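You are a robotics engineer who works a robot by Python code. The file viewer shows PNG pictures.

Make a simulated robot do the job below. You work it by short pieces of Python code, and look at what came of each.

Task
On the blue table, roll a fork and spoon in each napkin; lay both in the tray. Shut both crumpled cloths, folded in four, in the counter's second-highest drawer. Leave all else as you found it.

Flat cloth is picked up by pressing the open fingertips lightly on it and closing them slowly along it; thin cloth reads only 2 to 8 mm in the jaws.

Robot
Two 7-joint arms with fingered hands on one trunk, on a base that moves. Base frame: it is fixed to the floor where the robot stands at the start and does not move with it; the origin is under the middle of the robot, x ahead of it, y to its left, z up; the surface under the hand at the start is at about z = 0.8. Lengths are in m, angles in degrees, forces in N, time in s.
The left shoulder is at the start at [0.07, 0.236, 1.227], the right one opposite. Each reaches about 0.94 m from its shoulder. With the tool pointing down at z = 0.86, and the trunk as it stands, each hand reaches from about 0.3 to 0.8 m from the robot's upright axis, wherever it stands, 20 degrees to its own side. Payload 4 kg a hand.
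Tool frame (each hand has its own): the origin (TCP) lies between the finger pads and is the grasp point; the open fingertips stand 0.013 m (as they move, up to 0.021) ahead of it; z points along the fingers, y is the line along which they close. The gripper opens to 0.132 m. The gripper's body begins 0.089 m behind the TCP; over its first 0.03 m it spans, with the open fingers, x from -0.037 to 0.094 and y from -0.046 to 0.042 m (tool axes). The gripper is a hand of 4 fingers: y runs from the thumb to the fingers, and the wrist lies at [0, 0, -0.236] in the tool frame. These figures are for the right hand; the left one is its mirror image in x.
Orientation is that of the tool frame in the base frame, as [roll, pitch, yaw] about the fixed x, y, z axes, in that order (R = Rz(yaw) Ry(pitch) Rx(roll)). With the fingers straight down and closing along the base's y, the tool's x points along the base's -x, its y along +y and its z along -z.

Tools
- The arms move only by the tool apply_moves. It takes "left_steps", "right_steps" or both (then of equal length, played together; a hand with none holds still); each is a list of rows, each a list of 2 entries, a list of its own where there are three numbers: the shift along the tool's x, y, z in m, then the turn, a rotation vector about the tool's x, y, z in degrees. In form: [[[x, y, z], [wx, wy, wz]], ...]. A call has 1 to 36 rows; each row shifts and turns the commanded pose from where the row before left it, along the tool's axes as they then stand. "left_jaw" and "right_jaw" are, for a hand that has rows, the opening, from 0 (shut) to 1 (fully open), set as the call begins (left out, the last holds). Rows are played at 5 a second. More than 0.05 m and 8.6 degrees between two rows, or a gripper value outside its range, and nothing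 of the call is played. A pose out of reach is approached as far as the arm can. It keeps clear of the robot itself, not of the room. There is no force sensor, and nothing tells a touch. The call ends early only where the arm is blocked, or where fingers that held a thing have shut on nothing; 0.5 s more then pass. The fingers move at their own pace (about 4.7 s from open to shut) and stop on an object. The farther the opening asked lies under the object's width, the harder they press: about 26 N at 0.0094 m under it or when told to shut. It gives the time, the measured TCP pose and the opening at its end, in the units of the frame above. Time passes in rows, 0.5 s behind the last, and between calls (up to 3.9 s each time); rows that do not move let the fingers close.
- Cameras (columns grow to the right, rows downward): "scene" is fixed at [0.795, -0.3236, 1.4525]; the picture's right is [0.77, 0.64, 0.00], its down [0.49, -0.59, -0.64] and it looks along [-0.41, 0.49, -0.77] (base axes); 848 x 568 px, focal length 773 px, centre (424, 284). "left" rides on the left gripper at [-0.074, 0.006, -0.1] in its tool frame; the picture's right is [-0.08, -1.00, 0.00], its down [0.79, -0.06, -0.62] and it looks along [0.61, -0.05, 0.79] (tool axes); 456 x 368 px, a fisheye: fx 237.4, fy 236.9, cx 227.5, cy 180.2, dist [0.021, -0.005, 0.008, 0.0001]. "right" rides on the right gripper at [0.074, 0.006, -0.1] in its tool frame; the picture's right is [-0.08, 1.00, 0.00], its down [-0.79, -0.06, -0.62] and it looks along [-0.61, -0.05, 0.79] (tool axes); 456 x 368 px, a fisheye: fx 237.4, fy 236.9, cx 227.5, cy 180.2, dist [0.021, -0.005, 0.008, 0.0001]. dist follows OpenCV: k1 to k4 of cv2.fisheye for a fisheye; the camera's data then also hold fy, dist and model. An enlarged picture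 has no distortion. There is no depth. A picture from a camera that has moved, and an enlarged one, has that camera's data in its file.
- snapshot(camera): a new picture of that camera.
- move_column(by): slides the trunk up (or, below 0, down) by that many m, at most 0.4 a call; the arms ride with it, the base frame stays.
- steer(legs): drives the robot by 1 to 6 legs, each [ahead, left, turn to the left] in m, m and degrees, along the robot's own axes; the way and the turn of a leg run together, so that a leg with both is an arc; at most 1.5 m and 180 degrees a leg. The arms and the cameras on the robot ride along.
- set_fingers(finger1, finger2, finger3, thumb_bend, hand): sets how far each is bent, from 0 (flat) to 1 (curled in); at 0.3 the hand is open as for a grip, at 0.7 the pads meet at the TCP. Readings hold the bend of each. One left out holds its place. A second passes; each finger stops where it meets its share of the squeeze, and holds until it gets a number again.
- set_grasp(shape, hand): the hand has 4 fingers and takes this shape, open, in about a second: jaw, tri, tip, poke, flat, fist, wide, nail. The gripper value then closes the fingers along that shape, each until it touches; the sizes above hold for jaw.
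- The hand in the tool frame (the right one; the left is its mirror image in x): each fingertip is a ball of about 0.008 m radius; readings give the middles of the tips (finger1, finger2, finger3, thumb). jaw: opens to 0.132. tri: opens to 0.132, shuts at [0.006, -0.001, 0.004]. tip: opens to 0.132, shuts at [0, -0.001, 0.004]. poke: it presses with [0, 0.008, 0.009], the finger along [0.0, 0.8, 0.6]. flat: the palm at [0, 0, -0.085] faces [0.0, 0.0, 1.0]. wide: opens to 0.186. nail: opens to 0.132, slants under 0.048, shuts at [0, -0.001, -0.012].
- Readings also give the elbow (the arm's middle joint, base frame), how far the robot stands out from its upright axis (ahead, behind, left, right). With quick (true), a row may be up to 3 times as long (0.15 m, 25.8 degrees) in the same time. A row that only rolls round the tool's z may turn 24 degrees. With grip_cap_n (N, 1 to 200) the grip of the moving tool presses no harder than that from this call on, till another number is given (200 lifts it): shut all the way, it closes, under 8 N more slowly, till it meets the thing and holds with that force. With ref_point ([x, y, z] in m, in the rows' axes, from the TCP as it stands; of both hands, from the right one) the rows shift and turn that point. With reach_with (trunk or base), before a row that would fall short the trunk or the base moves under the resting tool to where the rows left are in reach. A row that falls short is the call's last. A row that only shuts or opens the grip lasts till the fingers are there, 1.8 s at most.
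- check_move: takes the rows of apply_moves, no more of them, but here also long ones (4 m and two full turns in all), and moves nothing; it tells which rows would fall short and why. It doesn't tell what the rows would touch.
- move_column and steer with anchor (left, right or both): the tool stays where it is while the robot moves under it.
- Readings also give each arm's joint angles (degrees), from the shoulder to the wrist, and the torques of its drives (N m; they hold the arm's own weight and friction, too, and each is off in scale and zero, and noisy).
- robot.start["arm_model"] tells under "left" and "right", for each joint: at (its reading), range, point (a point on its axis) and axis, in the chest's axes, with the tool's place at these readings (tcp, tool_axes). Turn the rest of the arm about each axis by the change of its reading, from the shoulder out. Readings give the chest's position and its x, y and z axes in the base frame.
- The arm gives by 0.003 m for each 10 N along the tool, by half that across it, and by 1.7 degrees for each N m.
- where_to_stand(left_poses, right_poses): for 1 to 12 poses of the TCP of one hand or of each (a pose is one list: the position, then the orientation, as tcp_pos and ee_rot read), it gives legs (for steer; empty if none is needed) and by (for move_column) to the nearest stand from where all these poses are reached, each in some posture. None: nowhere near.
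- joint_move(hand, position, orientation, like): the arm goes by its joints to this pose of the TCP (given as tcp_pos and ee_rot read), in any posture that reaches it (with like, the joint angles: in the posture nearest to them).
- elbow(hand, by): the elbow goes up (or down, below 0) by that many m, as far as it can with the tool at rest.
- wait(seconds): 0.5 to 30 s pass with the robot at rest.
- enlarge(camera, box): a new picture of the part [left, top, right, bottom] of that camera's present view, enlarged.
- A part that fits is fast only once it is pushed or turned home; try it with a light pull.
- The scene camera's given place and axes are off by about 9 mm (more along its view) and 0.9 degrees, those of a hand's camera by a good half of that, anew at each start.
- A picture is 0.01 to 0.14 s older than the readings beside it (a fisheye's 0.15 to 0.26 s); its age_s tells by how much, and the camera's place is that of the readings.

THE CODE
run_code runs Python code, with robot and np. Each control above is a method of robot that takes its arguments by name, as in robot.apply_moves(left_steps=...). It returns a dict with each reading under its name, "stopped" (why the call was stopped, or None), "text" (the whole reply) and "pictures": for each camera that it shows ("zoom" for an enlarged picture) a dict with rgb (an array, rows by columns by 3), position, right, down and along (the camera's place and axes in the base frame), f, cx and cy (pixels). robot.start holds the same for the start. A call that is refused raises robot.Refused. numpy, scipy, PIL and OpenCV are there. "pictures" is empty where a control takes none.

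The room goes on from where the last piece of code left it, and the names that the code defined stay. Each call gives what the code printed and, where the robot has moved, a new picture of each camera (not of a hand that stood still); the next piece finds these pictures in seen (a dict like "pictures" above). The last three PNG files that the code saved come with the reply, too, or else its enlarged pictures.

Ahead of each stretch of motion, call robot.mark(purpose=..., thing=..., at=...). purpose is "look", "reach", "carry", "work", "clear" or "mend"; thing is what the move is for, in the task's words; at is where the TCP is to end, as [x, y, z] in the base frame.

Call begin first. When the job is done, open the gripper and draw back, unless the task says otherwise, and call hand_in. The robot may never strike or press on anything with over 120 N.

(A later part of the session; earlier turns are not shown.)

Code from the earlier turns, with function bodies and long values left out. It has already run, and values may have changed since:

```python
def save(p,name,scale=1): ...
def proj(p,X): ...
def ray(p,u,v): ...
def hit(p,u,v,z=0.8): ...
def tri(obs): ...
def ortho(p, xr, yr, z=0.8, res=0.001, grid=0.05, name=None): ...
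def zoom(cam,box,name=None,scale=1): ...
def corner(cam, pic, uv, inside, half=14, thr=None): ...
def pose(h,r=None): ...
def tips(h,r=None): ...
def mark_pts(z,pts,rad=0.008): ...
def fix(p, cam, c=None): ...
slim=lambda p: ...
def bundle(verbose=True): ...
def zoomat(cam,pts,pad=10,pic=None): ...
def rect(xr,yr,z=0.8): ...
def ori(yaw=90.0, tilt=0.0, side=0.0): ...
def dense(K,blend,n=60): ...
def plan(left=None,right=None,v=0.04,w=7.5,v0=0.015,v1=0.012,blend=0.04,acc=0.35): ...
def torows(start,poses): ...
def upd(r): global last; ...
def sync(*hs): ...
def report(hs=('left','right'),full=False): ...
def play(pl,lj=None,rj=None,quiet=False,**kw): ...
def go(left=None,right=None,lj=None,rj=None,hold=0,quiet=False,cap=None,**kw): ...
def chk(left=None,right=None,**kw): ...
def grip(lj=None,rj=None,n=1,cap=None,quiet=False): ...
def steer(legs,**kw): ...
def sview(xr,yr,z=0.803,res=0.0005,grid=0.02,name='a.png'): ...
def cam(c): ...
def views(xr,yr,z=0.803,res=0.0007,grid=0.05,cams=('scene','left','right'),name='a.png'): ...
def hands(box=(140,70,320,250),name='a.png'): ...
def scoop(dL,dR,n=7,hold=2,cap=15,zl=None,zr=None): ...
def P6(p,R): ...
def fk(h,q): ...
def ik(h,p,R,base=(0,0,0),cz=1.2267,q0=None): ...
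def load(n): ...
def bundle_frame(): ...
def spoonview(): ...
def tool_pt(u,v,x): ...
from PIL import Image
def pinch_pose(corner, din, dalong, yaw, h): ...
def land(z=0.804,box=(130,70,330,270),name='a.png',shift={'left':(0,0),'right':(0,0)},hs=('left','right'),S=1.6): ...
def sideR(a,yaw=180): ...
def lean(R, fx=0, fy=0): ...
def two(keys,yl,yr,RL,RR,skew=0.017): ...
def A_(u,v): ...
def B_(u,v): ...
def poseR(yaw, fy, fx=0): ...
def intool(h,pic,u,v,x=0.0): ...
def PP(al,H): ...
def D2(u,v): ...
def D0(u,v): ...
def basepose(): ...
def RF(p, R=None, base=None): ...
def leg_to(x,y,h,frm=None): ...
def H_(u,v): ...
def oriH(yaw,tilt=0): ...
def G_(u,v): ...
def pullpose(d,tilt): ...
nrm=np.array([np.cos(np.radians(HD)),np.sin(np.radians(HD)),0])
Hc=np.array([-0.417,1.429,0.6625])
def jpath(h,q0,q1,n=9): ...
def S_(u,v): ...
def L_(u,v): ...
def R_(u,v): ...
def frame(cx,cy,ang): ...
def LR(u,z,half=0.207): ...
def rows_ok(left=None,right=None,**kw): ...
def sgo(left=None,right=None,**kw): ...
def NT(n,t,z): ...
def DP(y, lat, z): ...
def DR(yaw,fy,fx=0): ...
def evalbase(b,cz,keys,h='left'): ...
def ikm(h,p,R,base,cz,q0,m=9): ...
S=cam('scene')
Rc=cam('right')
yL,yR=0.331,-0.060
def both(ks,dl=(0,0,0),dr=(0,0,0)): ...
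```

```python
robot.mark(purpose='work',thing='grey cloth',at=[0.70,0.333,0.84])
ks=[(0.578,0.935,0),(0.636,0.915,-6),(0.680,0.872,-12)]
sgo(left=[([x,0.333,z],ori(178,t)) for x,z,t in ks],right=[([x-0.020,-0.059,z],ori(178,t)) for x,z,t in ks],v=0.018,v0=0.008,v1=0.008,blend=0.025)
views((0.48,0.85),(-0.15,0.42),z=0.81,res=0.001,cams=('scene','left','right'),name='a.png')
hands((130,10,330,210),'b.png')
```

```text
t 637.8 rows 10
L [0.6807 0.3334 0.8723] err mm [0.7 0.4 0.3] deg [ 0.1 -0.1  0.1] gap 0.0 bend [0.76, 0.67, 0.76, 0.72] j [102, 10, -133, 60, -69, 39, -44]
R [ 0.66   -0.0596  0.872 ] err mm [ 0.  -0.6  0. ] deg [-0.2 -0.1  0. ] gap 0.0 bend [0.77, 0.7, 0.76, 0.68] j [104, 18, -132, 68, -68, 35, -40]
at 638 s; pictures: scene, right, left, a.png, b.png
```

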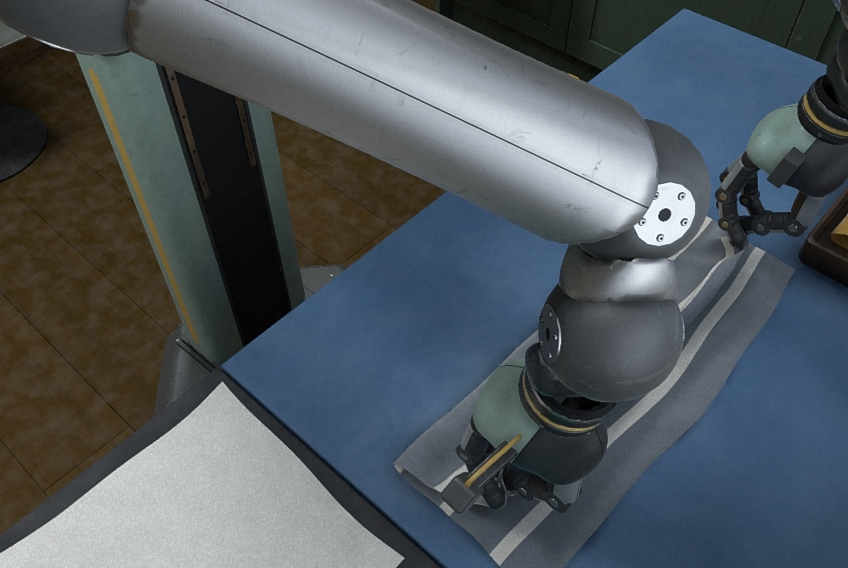

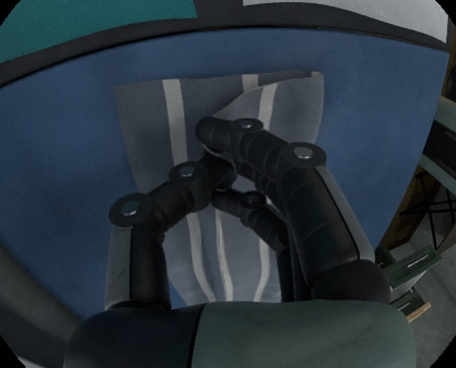

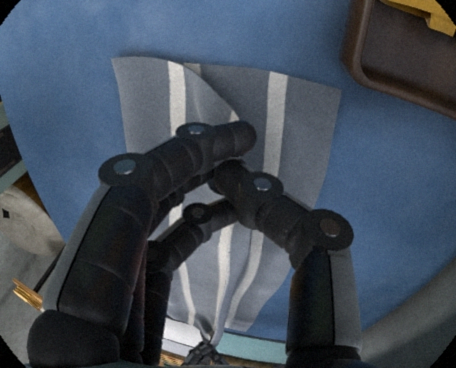

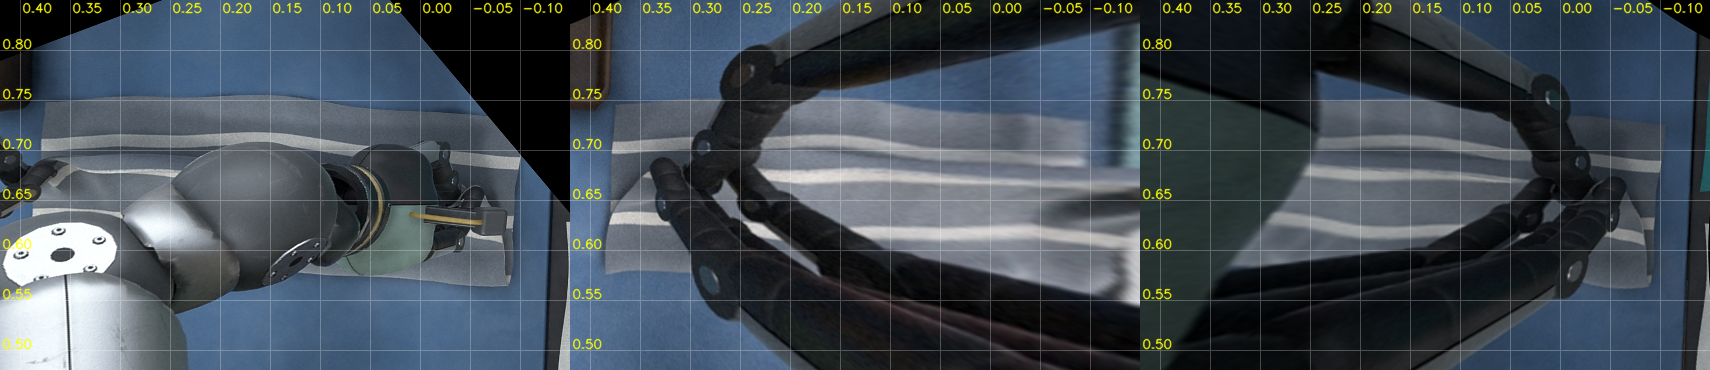

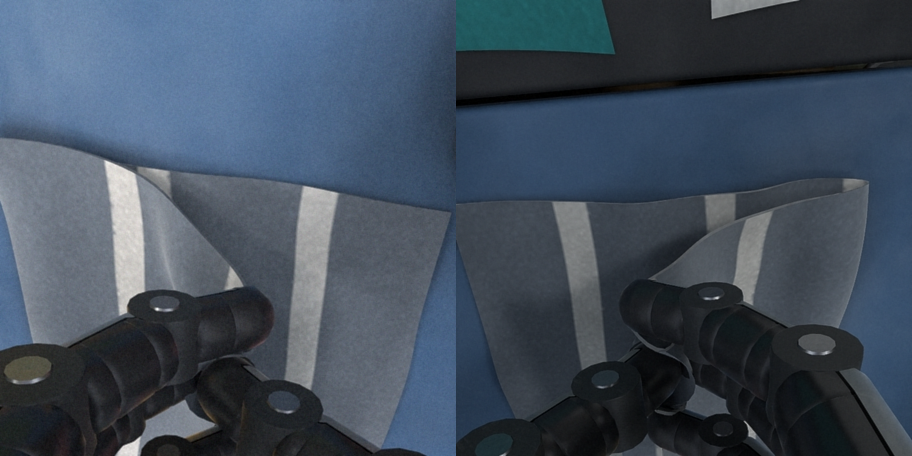

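```python
sgo(left=[([0.703,0.335,0.838],ori(178,-12))],right=[([0.679,-0.061,0.835],ori(178,-12))],v=0.012,v0=0.008,v1=0.006,quiet=True)
hands((130,10,330,210),'a.png')
robot.mark(purpose='clear',thing='grey cloth',at=[0.72,0.337,0.838])
sgo(left=[([0.720,0.337,0.838],ori(178,-10))],right=[([0.696,-0.063,0.835],ori(178,-10))],lj=0.28,rj=0.28,v=0.0025,v0=0.0025,v1=0.0025)
hands((110,30,350,270),'b.png')
```

```text
t 641.9 rows 7
L [0.7207 0.3375 0.8381] err mm [0.7 0.5 0.1] deg [ 0.1 -0.2 -0.3] gap 0.0364 bend [0.59, 0.59, 0.59, 0.59] j [95, 3, -139, 41, -67, 44, -51]
R [ 0.6965 -0.0638  0.8354] err mm [ 0.5 -0.8  0.4] deg [-0.  -0.3  0. ] gap 0.0382 bend [0.59, 0.59, 0.59, 0.58] j [96, 14, -130, 53, -69, 34, -48]
at 642 s; pictures: scene, right, left, a.png, b.png
```

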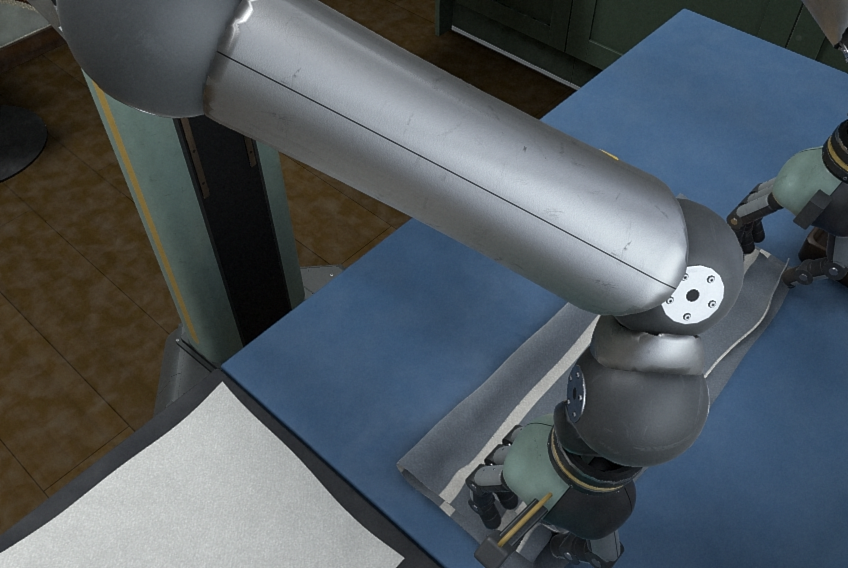

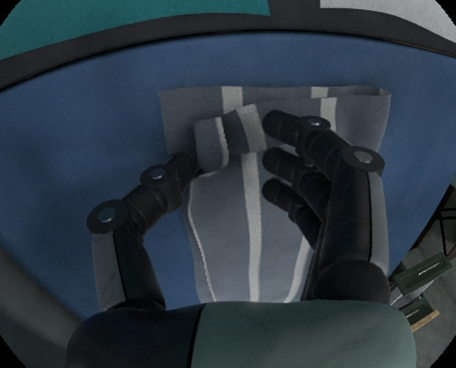

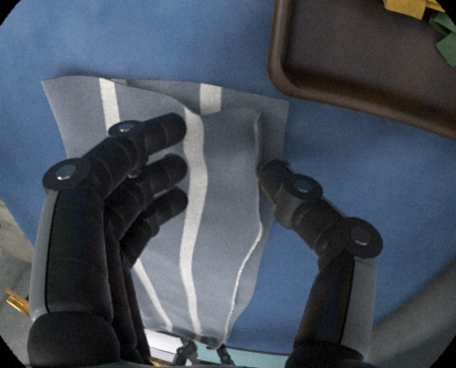

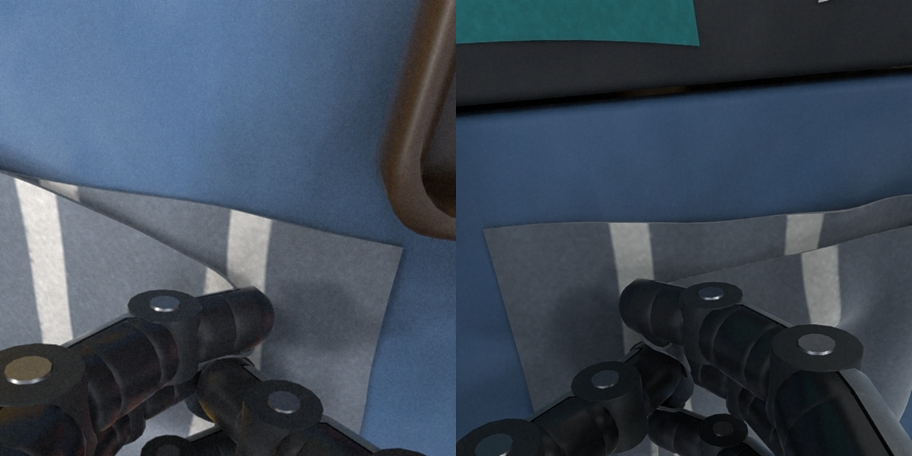

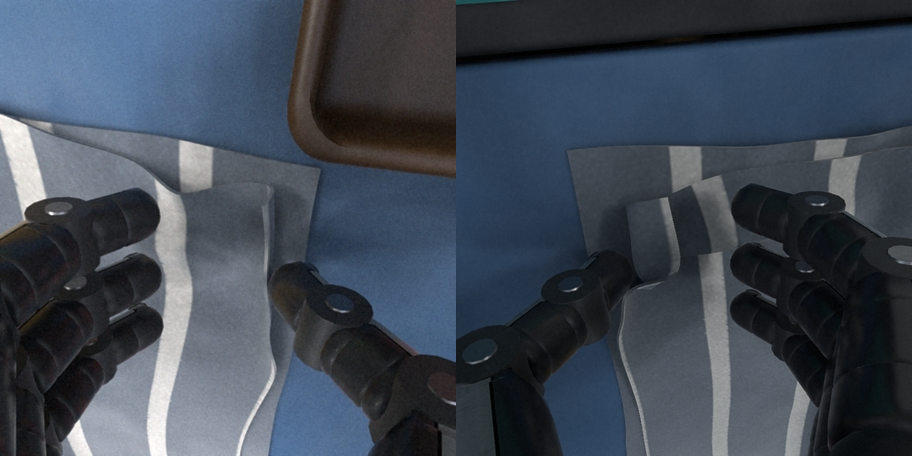

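```python
robot.mark(purpose='work',thing='grey cloth',at=[0.785,0.343,0.833])
sgo(left=[([0.735,0.340,0.833],ori(178,2)),([0.778,0.343,0.833],ori(178,10))],right=[([0.712,-0.070,0.829],ori(178,2)),([0.756,-0.082,0.829],ori(178,10))],v=0.010,v0=0.006,v1=0.008,blend=0.01)
hands((110,30,350,270),'b.png')
```

```text
t 643.7 rows 7
L [0.7771 0.3439 0.8334] err mm [-0.9  0.9  0.4] deg [ 0.1 -0.2 -0.1] gap 0.0364 bend [0.59, 0.59, 0.59, 0.59] j [96, 16, -124, 59, -57, 13, -44]
R [ 0.7559 -0.0832  0.8299] err mm [-0.1 -1.2  0.9] deg [-0.2 -0.1  0.1] gap 0.0382 bend [0.59, 0.59, 0.59, 0.58] j [97, 24, -124, 67, -56, 10, -42]
at 644 s; pictures: scene, right, left, b.png
```

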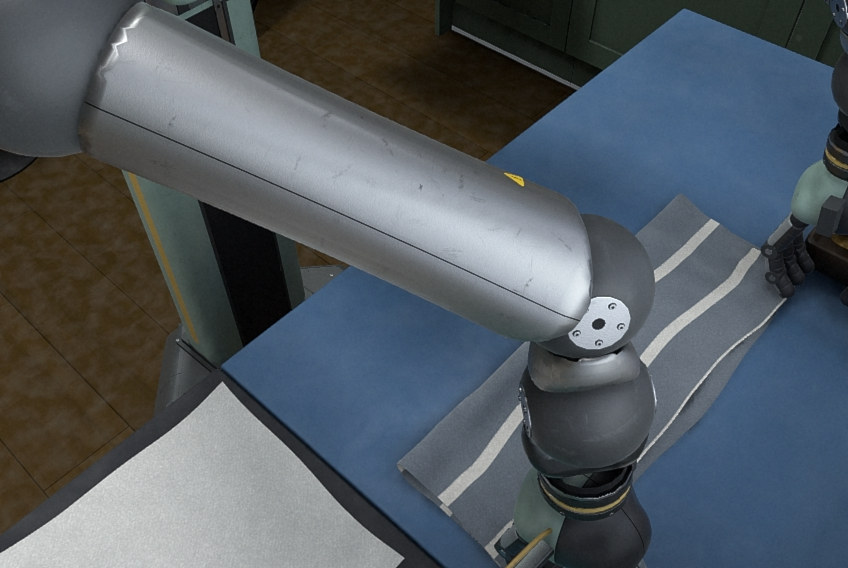

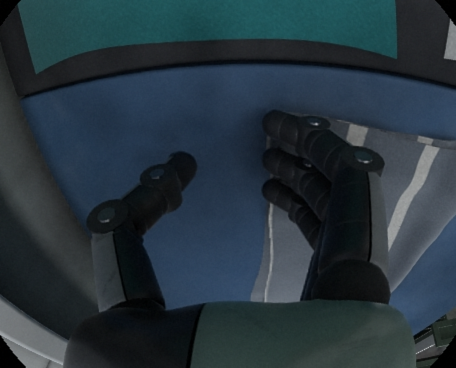

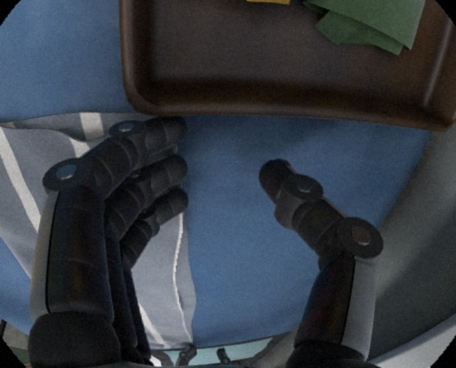

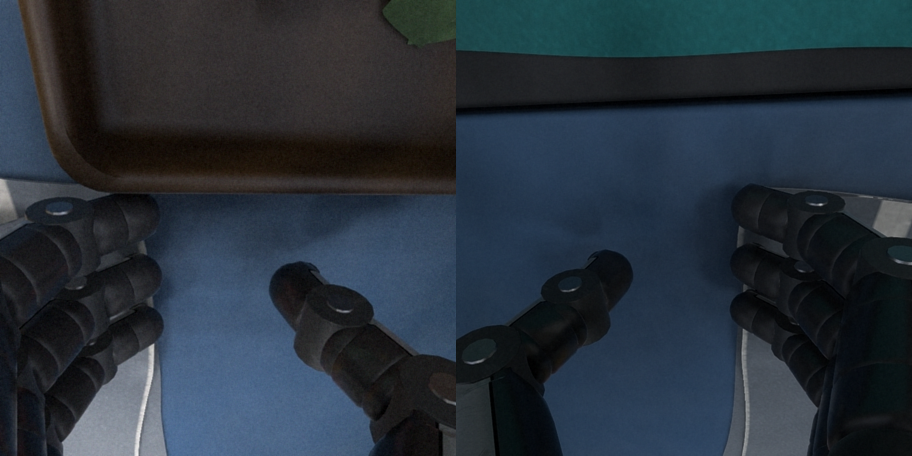

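```python
robot.mark(purpose='reach',thing='grey cloth',at=[0.665,0.138,0.82])
sgo(left=[([0.775,0.335,0.885],ori(182,8)),([0.68,0.17,0.915],ori(255,0)),([0.665,0.138,0.875],ori(267.5,0))],
    right=[([0.753,-0.082,0.885],ori(178,8)),([0.52,-0.09,0.96],ori(180,0)),([0.48,-0.085,0.97],ori(180,0))],lj=0.48,v=0.04,v0=0.010,w=8.3,blend=0.035)
views((0.52,0.82),(-0.15,0.42),z=0.807,res=0.001,cams=('scene','left','right'),name='a.png')
```

```text
t 647.9 rows 15
L [0.6656 0.1386 0.8752] err mm [0.6 0.6 0.2] deg [ 0.2 -0.  -0.1] gap 0.0624 bend [0.51, 0.51, 0.51, 0.51] j [98, -2, -114, 62, -72, 18, 63]
R [ 0.4794 -0.085   0.9699] err mm [-0.6  0.  -0.1] deg [ 0.  -0.4  0. ] gap 0.0382 bend [0.59, 0.59, 0.59, 0.58] j [124, 50, -120, 130, -74, 14, -14]
at 648 s; pictures: scene, right, left, a.png
```

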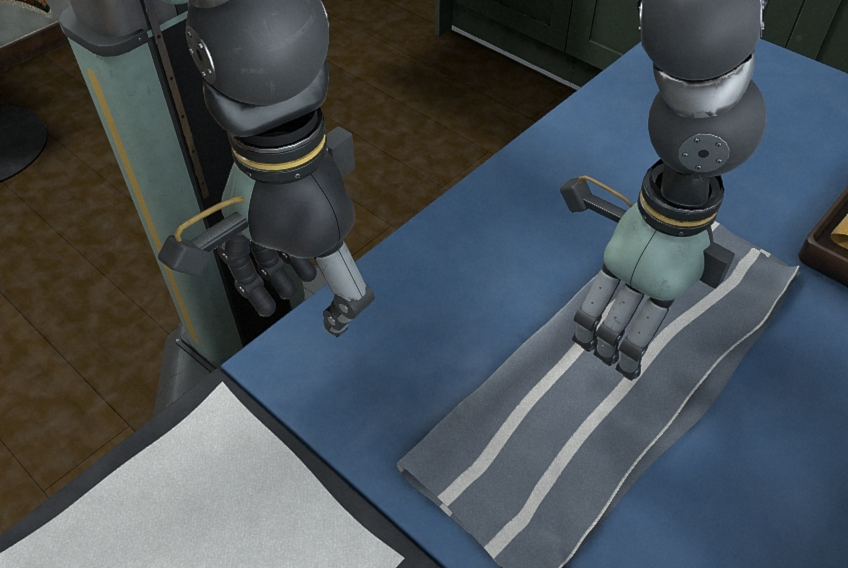

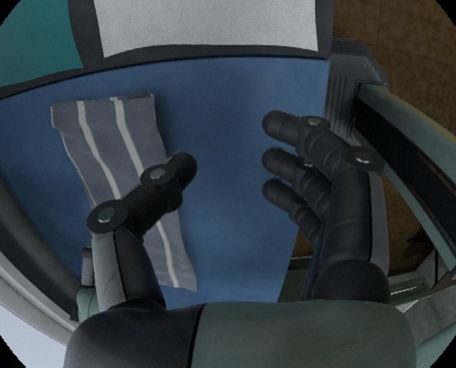

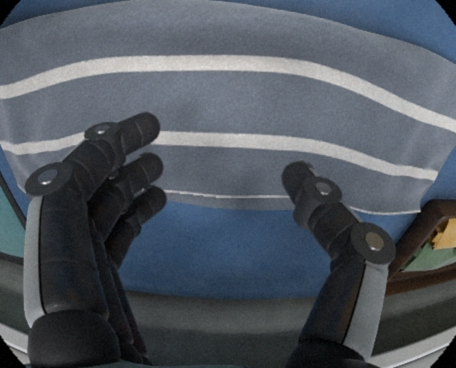

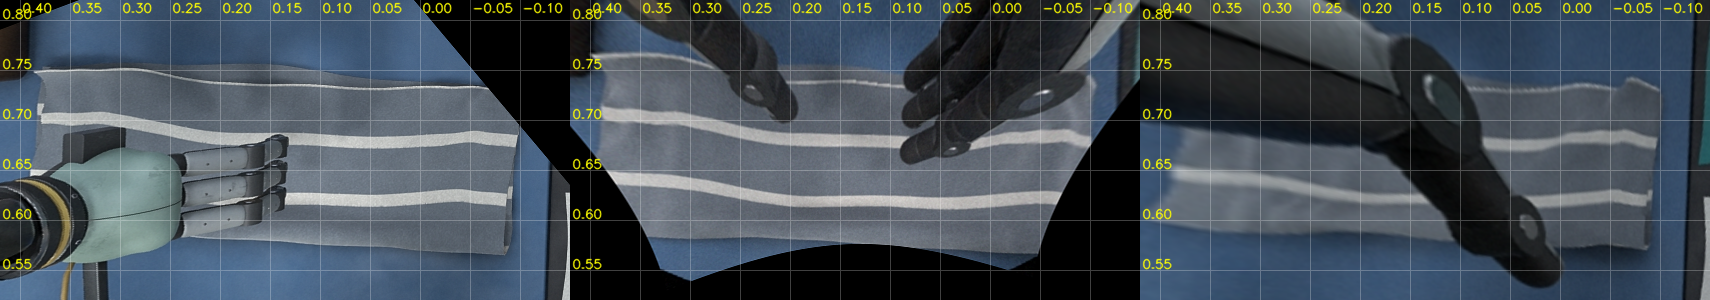

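```python
Rg=ori(267.5,0)
sgo(left=[([0.662,0.144,0.83],Rg),([0.662,0.144,0.8195],Rg)],v=0.02,v1=0.003,blend=0.006,quiet=True)
report(('left',),True)
save(zoom('scene',[520,280,720,430]),'a.png',1.2)
```

```text
L [0.6633 0.145  0.8226] err mm [1.3 1.  3.1] deg [-0.  -0.1  0. ] gap 0.0624 bend [0.51, 0.51, 0.51, 0.51] j [92, -2, -115, 60, -68, 14, 62]
   tips [[-0.0227, 0.0385, 0.005], [0.0003, 0.0385, 0.0046], [0.0233, 0.0399, 0.0047], [0.0001, -0.0411, 0.0041]] tq [19.82, -0.61, 6.54, -1.64, 0.21, 0.02, -0.03]
at 650 s; pictures: scene, left, a.png
```

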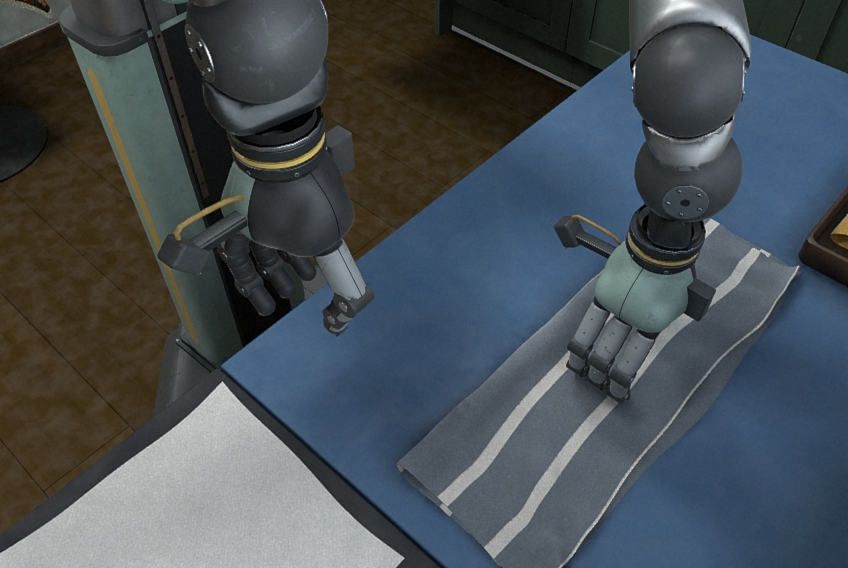

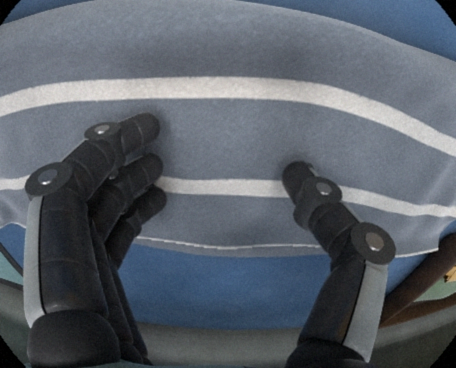

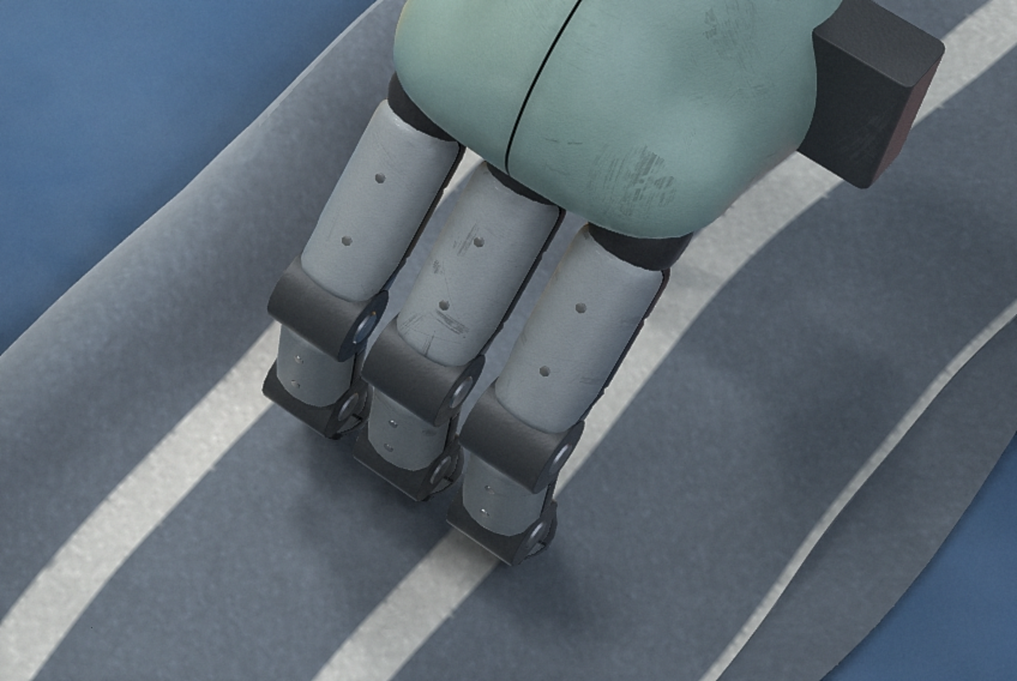

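```python
robot.mark(purpose='work',thing='grey cloth',at=[0.662,0.144,0.819])
go(left=[([0.662,0.144,0.819],Rg)],lj=0.02,cap=20,hold=8)
report(('left',),True)
save(zoom('scene',[480,230,800,470]),'a.png',1.2)
```

```text
t 654.8 rows 9
L [0.6632 0.1446 0.8222] err mm [1.2 0.6 3.2] deg [ 0.1 -0.1 -0.1] gap 0.0044 bend [0.71, 0.7, 0.71, 0.68] j [92, -2, -115, 60, -68, 14, 62]
L [0.6632 0.1446 0.8222] err mm [1.2 0.6 3.2] deg [ 0.1 -0.1 -0.1] gap 0.0044 bend [0.71, 0.7, 0.71, 0.68] j [92, -2, -115, 60, -68, 14, 62]
   tips [[-0.0229, 0.0043, 0.0037], [0.0002, 0.0089, 0.0053], [0.0226, 0.0064, 0.0031], [0.0004, -0.0113, 0.0027]] tq [19.98, -0.01, 5.88, -1.81, -0.17, -0.16, -0.04]
at 655 s; pictures: scene, left, a.png
```

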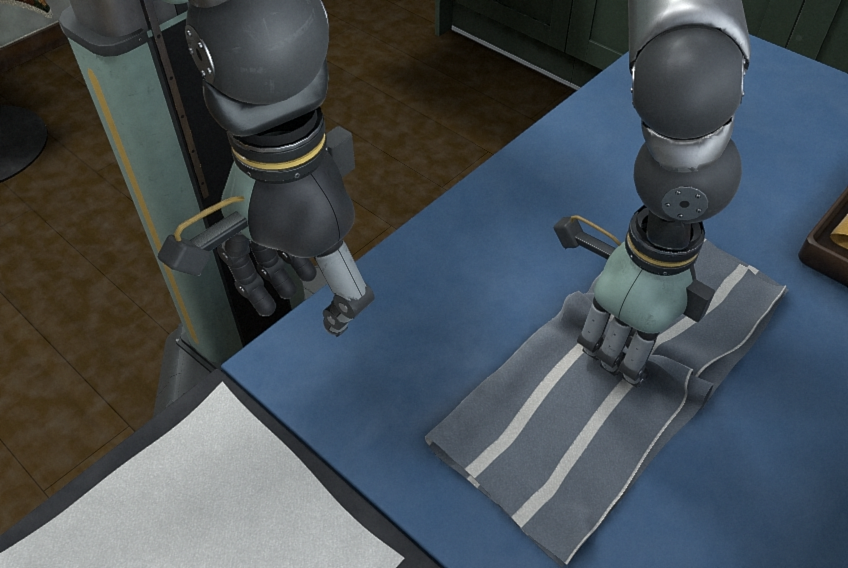

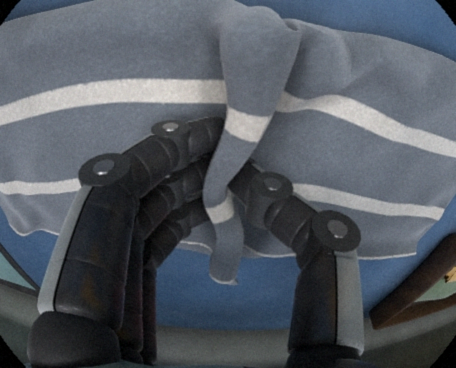

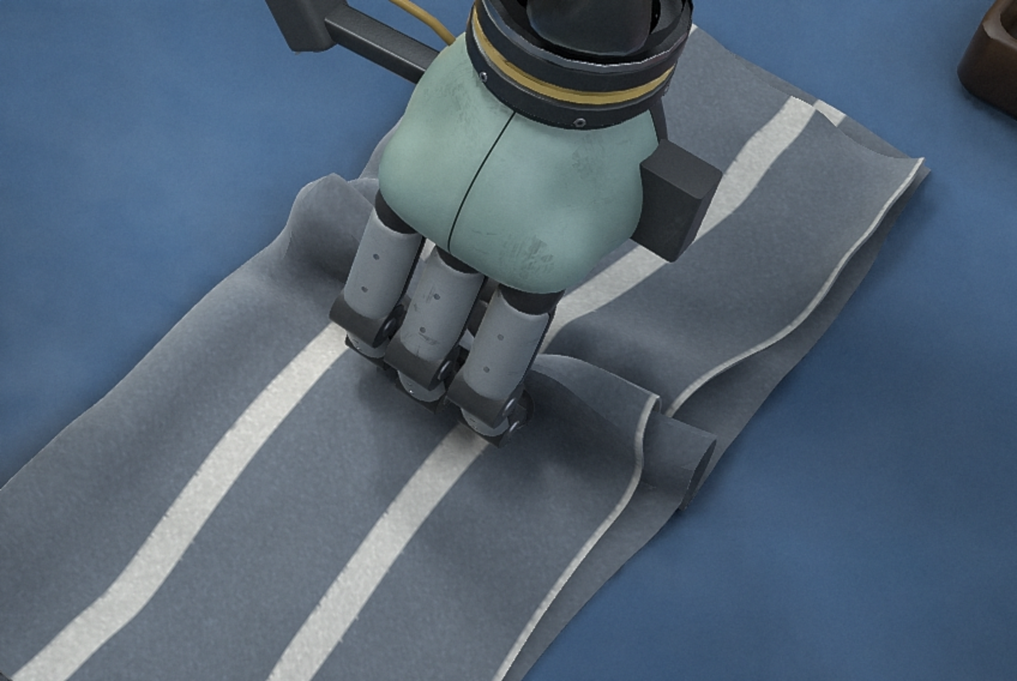

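```python
robot.mark(purpose='work',thing='grey cloth',at=[0.64,0.16,1.085])
sgo(left=[([0.662,0.144,1.02],Rg),([0.645,0.16,1.085],ori(269,0))],v=0.025,v0=0.006,v1=0.008,blend=0.03)
report(('left',),True)
save(zoom('scene',[560,80,848,400]),'a.png',1.2)
```

```text
t 658.2 rows 14
L [0.646  0.1608 1.0858] err mm [1.  0.8 0.8] deg [ 0.1  0.1 -0.1] gap 0.0016 bend [0.71, 0.69, 0.71, 0.69] j [127, 0, -122, 74, -71, 44, 70]
L [0.646  0.1608 1.0858] err mm [1.  0.8 0.8] deg [ 0.1  0.1 -0.1] gap 0.0016 bend [0.71, 0.69, 0.71, 0.69] j [127, 0, -122, 74, -71, 44, 70]
   tips [[-0.0233, 0.0073, 0.0048], [0.0, 0.0095, 0.0065], [0.0224, 0.0064, 0.0044], [0.0003, -0.0117, 0.0047]] tq [20.72, 4.11, 6.38, -5.53, -0.14, -0.13, -0.02]
at 658 s; pictures: scene, left, a.png
```

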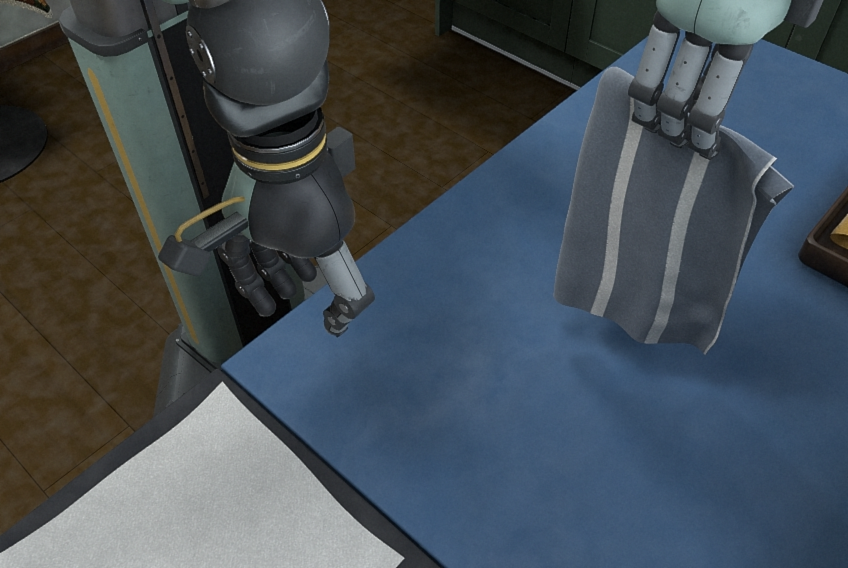

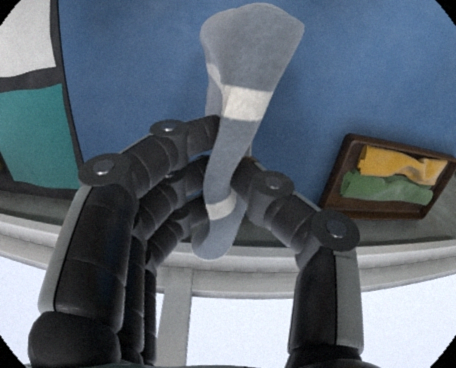

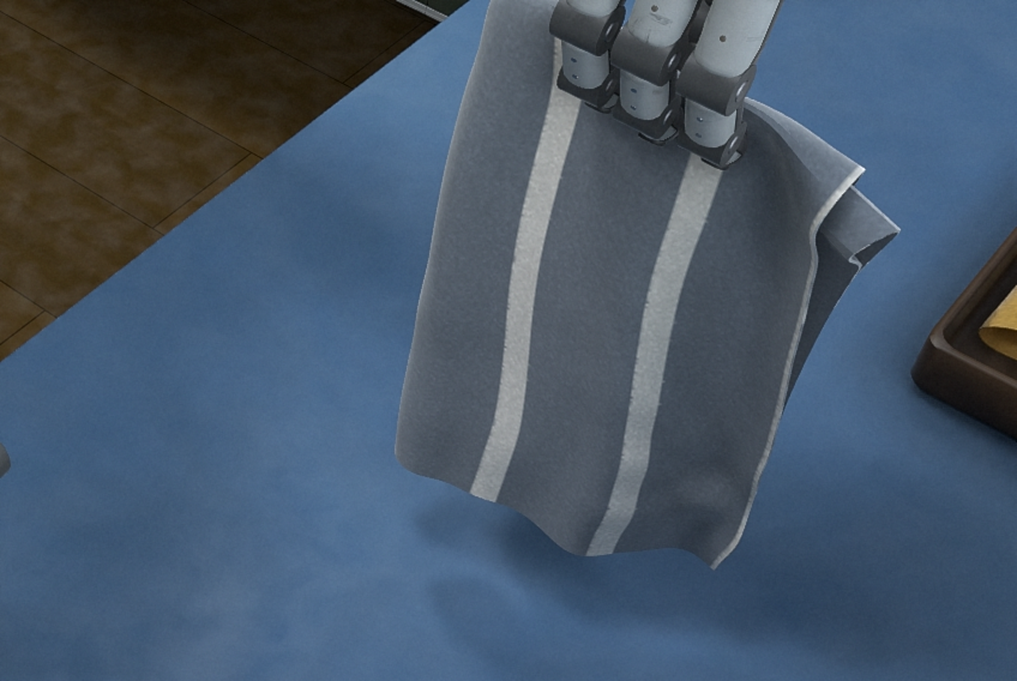

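```python
yc=1.20
keysG=[(DP(yc,0.265,0.97),DR(270,0)),(DP(yc,0.265,0.86),DR(270,6)),(DP(yc,0.14,0.78),DR(270,20)),(DP(yc,0.015,0.70),DR(270,32)),(DP(yc,-0.085,0.655),DR(270,36)),(DP(yc,-0.11,0.76),DR(270,20))]
for b in ((-0.13,0.775,90),(-0.13,0.72,90),(-0.16,0.72,90),(-0.13,0.67,90),(-0.16,0.75,92)):
    q=np.array([142,44,-124,120,-77,33,69.]);E=[]
    for p,R in keysG:
        e,q=ikm('left',p,R,b,1.2267,q,m=6); E.append(e)
    print(b,E,np.round(q))
print(Hc,nrm)
for b in ((-0.13,0.775,90),(-0.13,0.72,90)):
  for tl in (35,45,55):
    q=np.array([78,49,-124,84,-29,-14,-60.]);E=[]
    for d in (0.41,0.3,0.2,0.1,0.0):
        p,R=pullpose(d,tl); e,q=ikm('left',p,R,b,1.2267,q,m=4); E.append(e)
    print(b,tl,E,np.round(q))
```

```text
(-0.13, 0.775, 90) [47.2, 0.0, 0.0, 0.0, 0.0, 0.0] [  92.   16. -126.  107.  -75.  -10.   88.]
(-0.13, 0.72, 90) [12.0, 0.0, 0.0, 0.0, 0.0, 0.0] [  90.   16. -124.   96.  -76.   -7.   78.]
(-0.16, 0.72, 90) [8.0, 0.0, 0.0, 0.0, 0.0, 0.0] [  91.   11. -125.   94.  -75.   -5.   80.]
(-0.13, 0.67, 90) [0.0, 0.0, 0.0, 0.0, 0.0, 0.0] [  89.   14. -122.   84.  -76.   -5.   69.]
(-0.16, 0.75, 92) [12.1, 0.0, 0.0, 0.0, 0.0, 0.0] [  92.    8. -126.   98.  -74.   -5.   85.]
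[-0.417   1.429   0.6625] [0.0471 0.9989 0.    ]
(-0.13, 0.775, 90) 35 [0.0, 0.0, 0.0, 0.0, 0.0] [  62.   43. -105.   76.  -18.  -26.  -72.]
(-0.13, 0.775, 90) 45 [0.0, 0.0, 0.0, 0.0, 0.0] [  53.   45. -100.   79.   -1.  -31.  -84.]
(-0.13, 0.775, 90) 55 [0.0, 0.0, 0.0, 0.0, 0.0] [  38.   45.  -86.   77.   16.  -28. -103.]
(-0.13, 0.72, 90) 35 [0.0, 0.0, 0.0, 0.0, 0.0] [  66.   34. -111.   62.  -19.  -18.  -68.]
(-0.13, 0.72, 90) 45 [0.0, 0.0, 0.0, 0.0, 0.0] [  57.   38. -103.   66.   -4.  -24.  -80.]
(-0.13, 0.72, 90) 55 [0.0, 0.0, 0.0, 0.0, 0.0] [  50.   38. -100.   65.   12.  -25.  -90.]
at 658 s; pictures: none, as the robot has not moved
```

```python
end=DP(1.20,-0.085,0.655)
robot.mark(purpose='carry',thing='grey cloth',at=[float(x) for x in end])
sgo(left=[RF([0.47,0.22,1.085],ori(270,0))],v=0.03,v0=0.008,v1=0.008)
l1=leg_to(-0.13,0.38,25); l2=leg_to(-0.138,0.695,90,frm=(-0.13,0.38,25)); print(l1,l2)
steer([l1,l2]); report(('left',),True)
views((-0.75,-0.10),(1.0,1.55),z=0.702,res=0.001,cams=('left','right'),name='a.png')
```

```text
t 662.2 rows 12
L [0.5351 0.3779 1.0861] err mm [0.8 1.4 1.1] deg [ 0.2  0.1 -0.1] gap 0.0016 bend [0.71, 0.69, 0.71, 0.69] j [139, 39, -123, 115, -76, 33, 69]
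[-0.14272868398574023, 0.2583493316272321, 25.4] [0.2759305524786602, 0.185801089373779, 65.0]
t 667.3 base [-0.1297, 0.6934, 89.7] stopped None
L [-0.3494  1.1672  1.0866] err mm [0. 0. 0.] deg [0. 0. 0.] gap 0.0013 bend [0.71, 0.69, 0.71, 0.69] j [139, 40, -123, 116, -76, 33, 69]
R [0.1128 1.1102 0.9707] err mm [0. 0. 0.] deg [0. 0. 0.] gap 0.0382 bend [0.59, 0.59, 0.59, 0.58] j [124, 50, -120, 130, -74, 14, -15]
L [-0.3494  1.1672  1.0866] err mm [0. 0. 0.] deg [0. 0. 0.] gap 0.0013 bend [0.71, 0.69, 0.71, 0.69] j [139, 40, -123, 116, -76, 33, 69]
   tips [[-0.0233, 0.0073, 0.0048], [0.0, 0.0095, 0.0065], [0.0224, 0.0064, 0.0044], [0.0003, -0.0117, 0.0047]] tq [14.54, -4.08, 7.61, -4.83, -0.1, -0.11, -0.14]
at 668 s; pictures: scene, right, left, a.png
```

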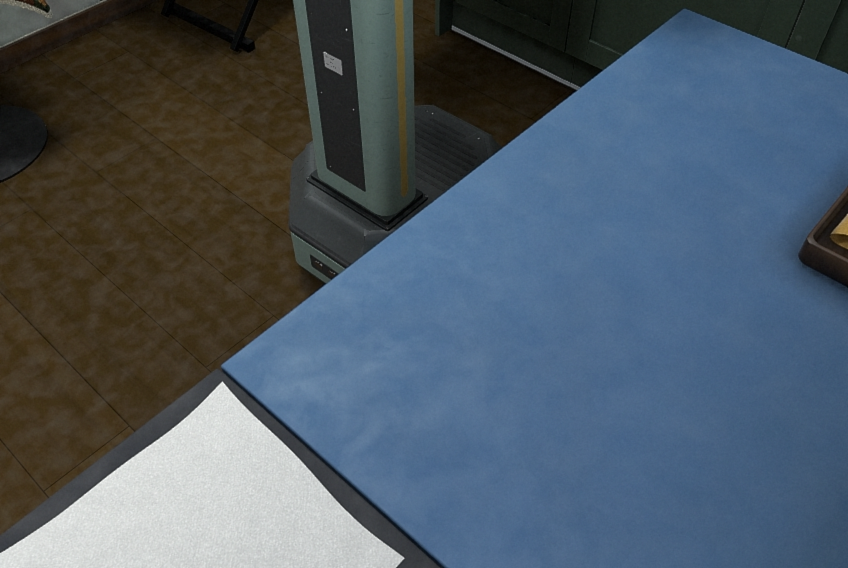

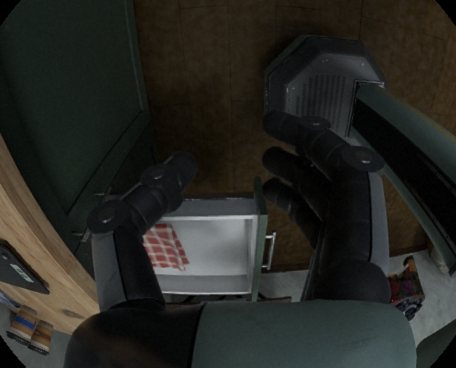

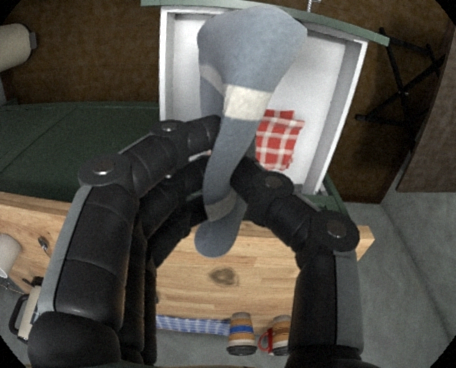

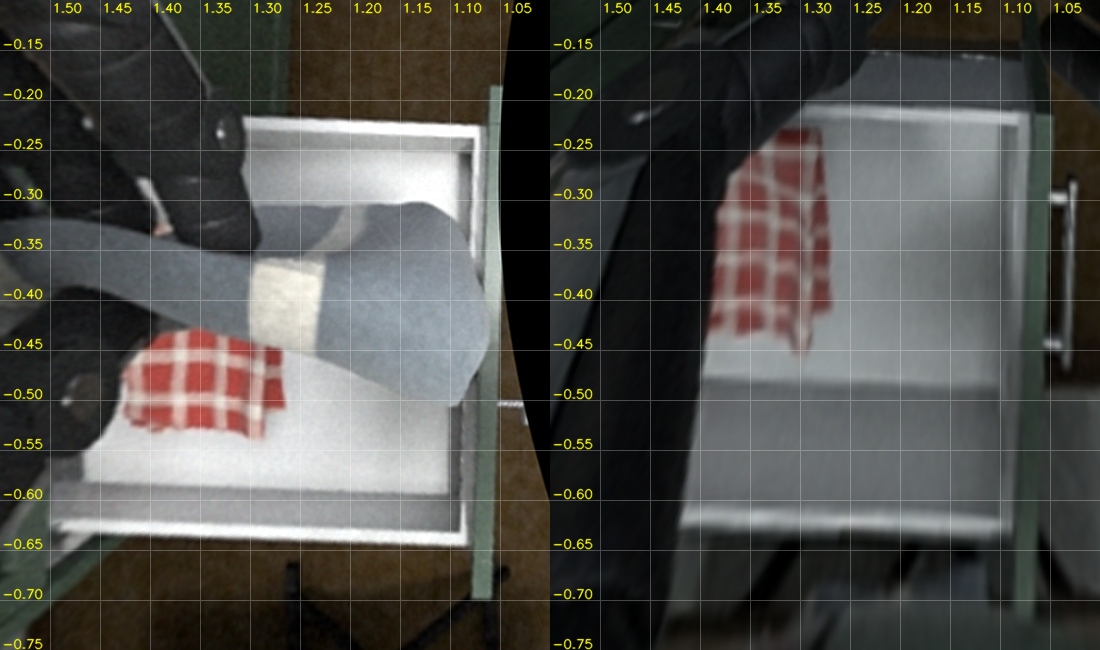

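```python
yc=1.192
sgo(left=[(DP(yc,0.19,0.985),DR(270,0)),(DP(yc,0.272,0.94),DR(270,2)),(DP(yc,0.268,0.86),DR(270,6)),(DP(yc,0.24,0.81),DR(270,10))],v=0.03,v0=0.008,v1=0.012,blend=0.04)
sgo(left=[(DP(yc,0.14,0.78),DR(270,20)),(DP(yc,0.07,0.735),DR(270,28)),(DP(yc,0.0,0.692),DR(270,32))],v=0.022,v0=0.012,v1=0.012,blend=0.04)
save(zoom('right',[150,190,300,320]),'b.png',1.6)
save(zoom('left',[190,0,420,230]),'a.png',1.6)
```

```text
t 674.7 rows 20
L [-0.6668  1.2036  0.8086] err mm [-0.1  0.1 -1.4] deg [-0.  -0.2  0. ] gap 0.0013 bend [0.71, 0.69, 0.71, 0.69] j [98, 64, -123, 84, -68, -3, 18]
t 678.7 rows 14
L [-0.4265  1.193   0.6917] err mm [ 0.5  0.8 -0.3] deg [-0.  -0.1  0. ] gap 0.0013 bend [0.71, 0.69, 0.71, 0.69] j [80, 18, -128, 81, -78, -17, 68]
at 679 s; pictures: scene, left, b.png, a.png
```

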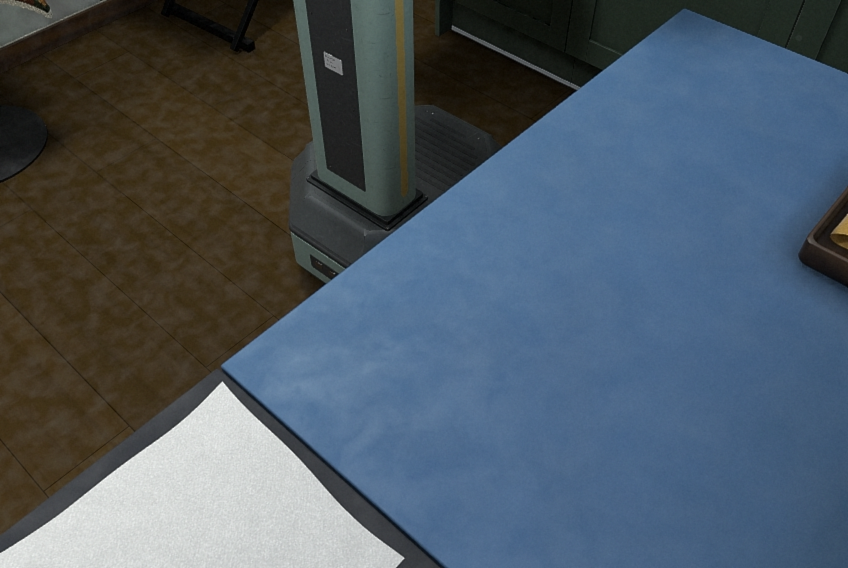

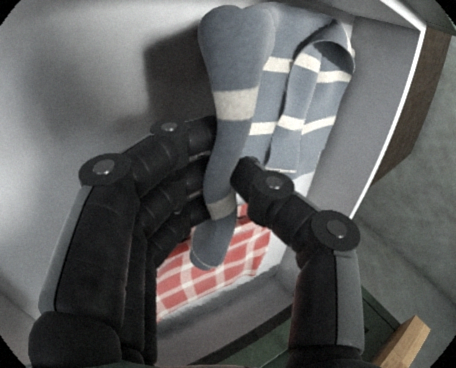

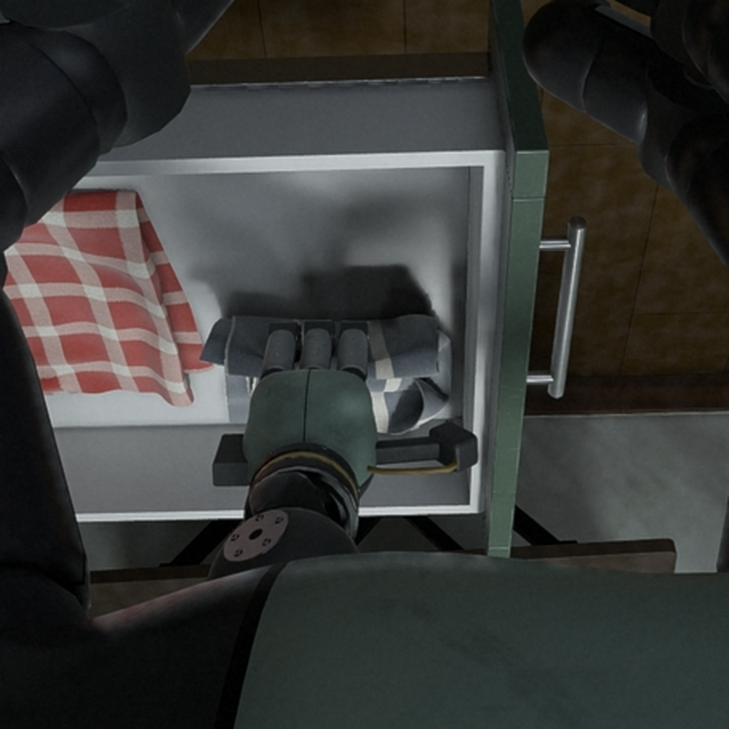

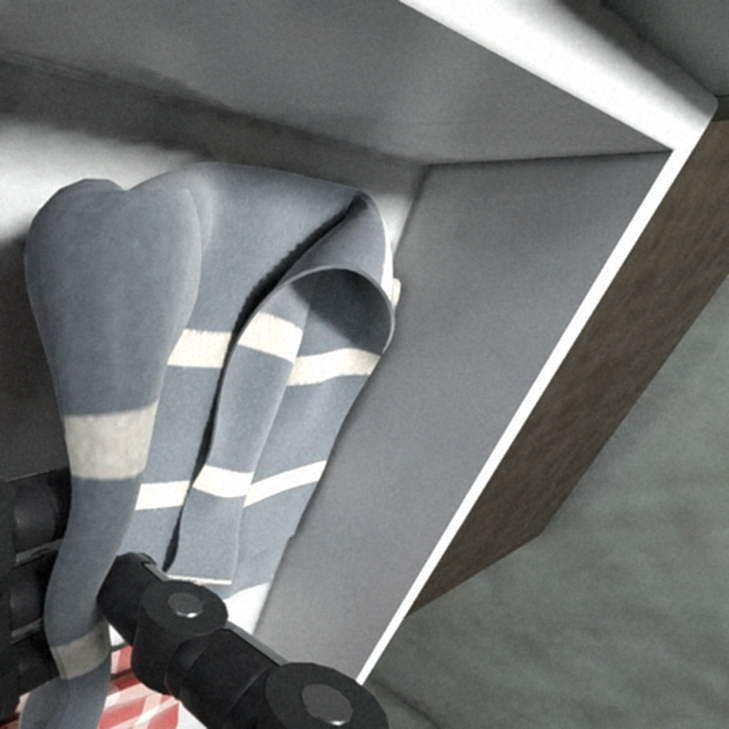

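```python
sgo(left=[(DP(yc,-0.045,0.670),DR(270,35)),(DP(yc,-0.088,0.652),DR(270,36))],v=0.018,v0=0.012,v1=0.008,blend=0.03)
save(zoom('left',[190,0,420,230]),'c.png',1.6)
robot.mark(purpose='clear',thing='grey cloth',at=[float(x) for x in DP(yc,-0.10,0.76)])
sgo(left=[(DP(yc,-0.091,0.663),DR(270,35))],lj=0.26,v=0.002,v0=0.002,v1=0.002,hold=1,quiet=True)
sgo(left=[(DP(yc,-0.114,0.686),DR(270,32)),(DP(yc+0.005,-0.10,0.76),DR(270,15))],v=0.02,v0=0.008,v1=0.012)
save(zoom('left',[130,0,430,260]),'a.png',1.8)
save(zoom('right',[165,200,275,300]),'b.png',1.8)
```

```text
t 680.6 rows 7
L [-0.3388  1.1884  0.6513] err mm [ 0.3  0.4 -0.7] deg [-0.  -0.3  0. ] gap 0.0013 bend [0.71, 0.69, 0.71, 0.69] j [71, 1, -127, 62, -82, -15, 70]
t 683.8 rows 7
L [-0.327   1.1931  0.7597] err mm [-0.1  0.7 -0.3] deg [-0.  -0.2 -0.3] gap 0.0328 bend [0.6, 0.59, 0.6, 0.6] j [88, 23, -118, 95, -75, -9, 70]
at 684 s; pictures: scene, left, c.png, a.png, b.png
```

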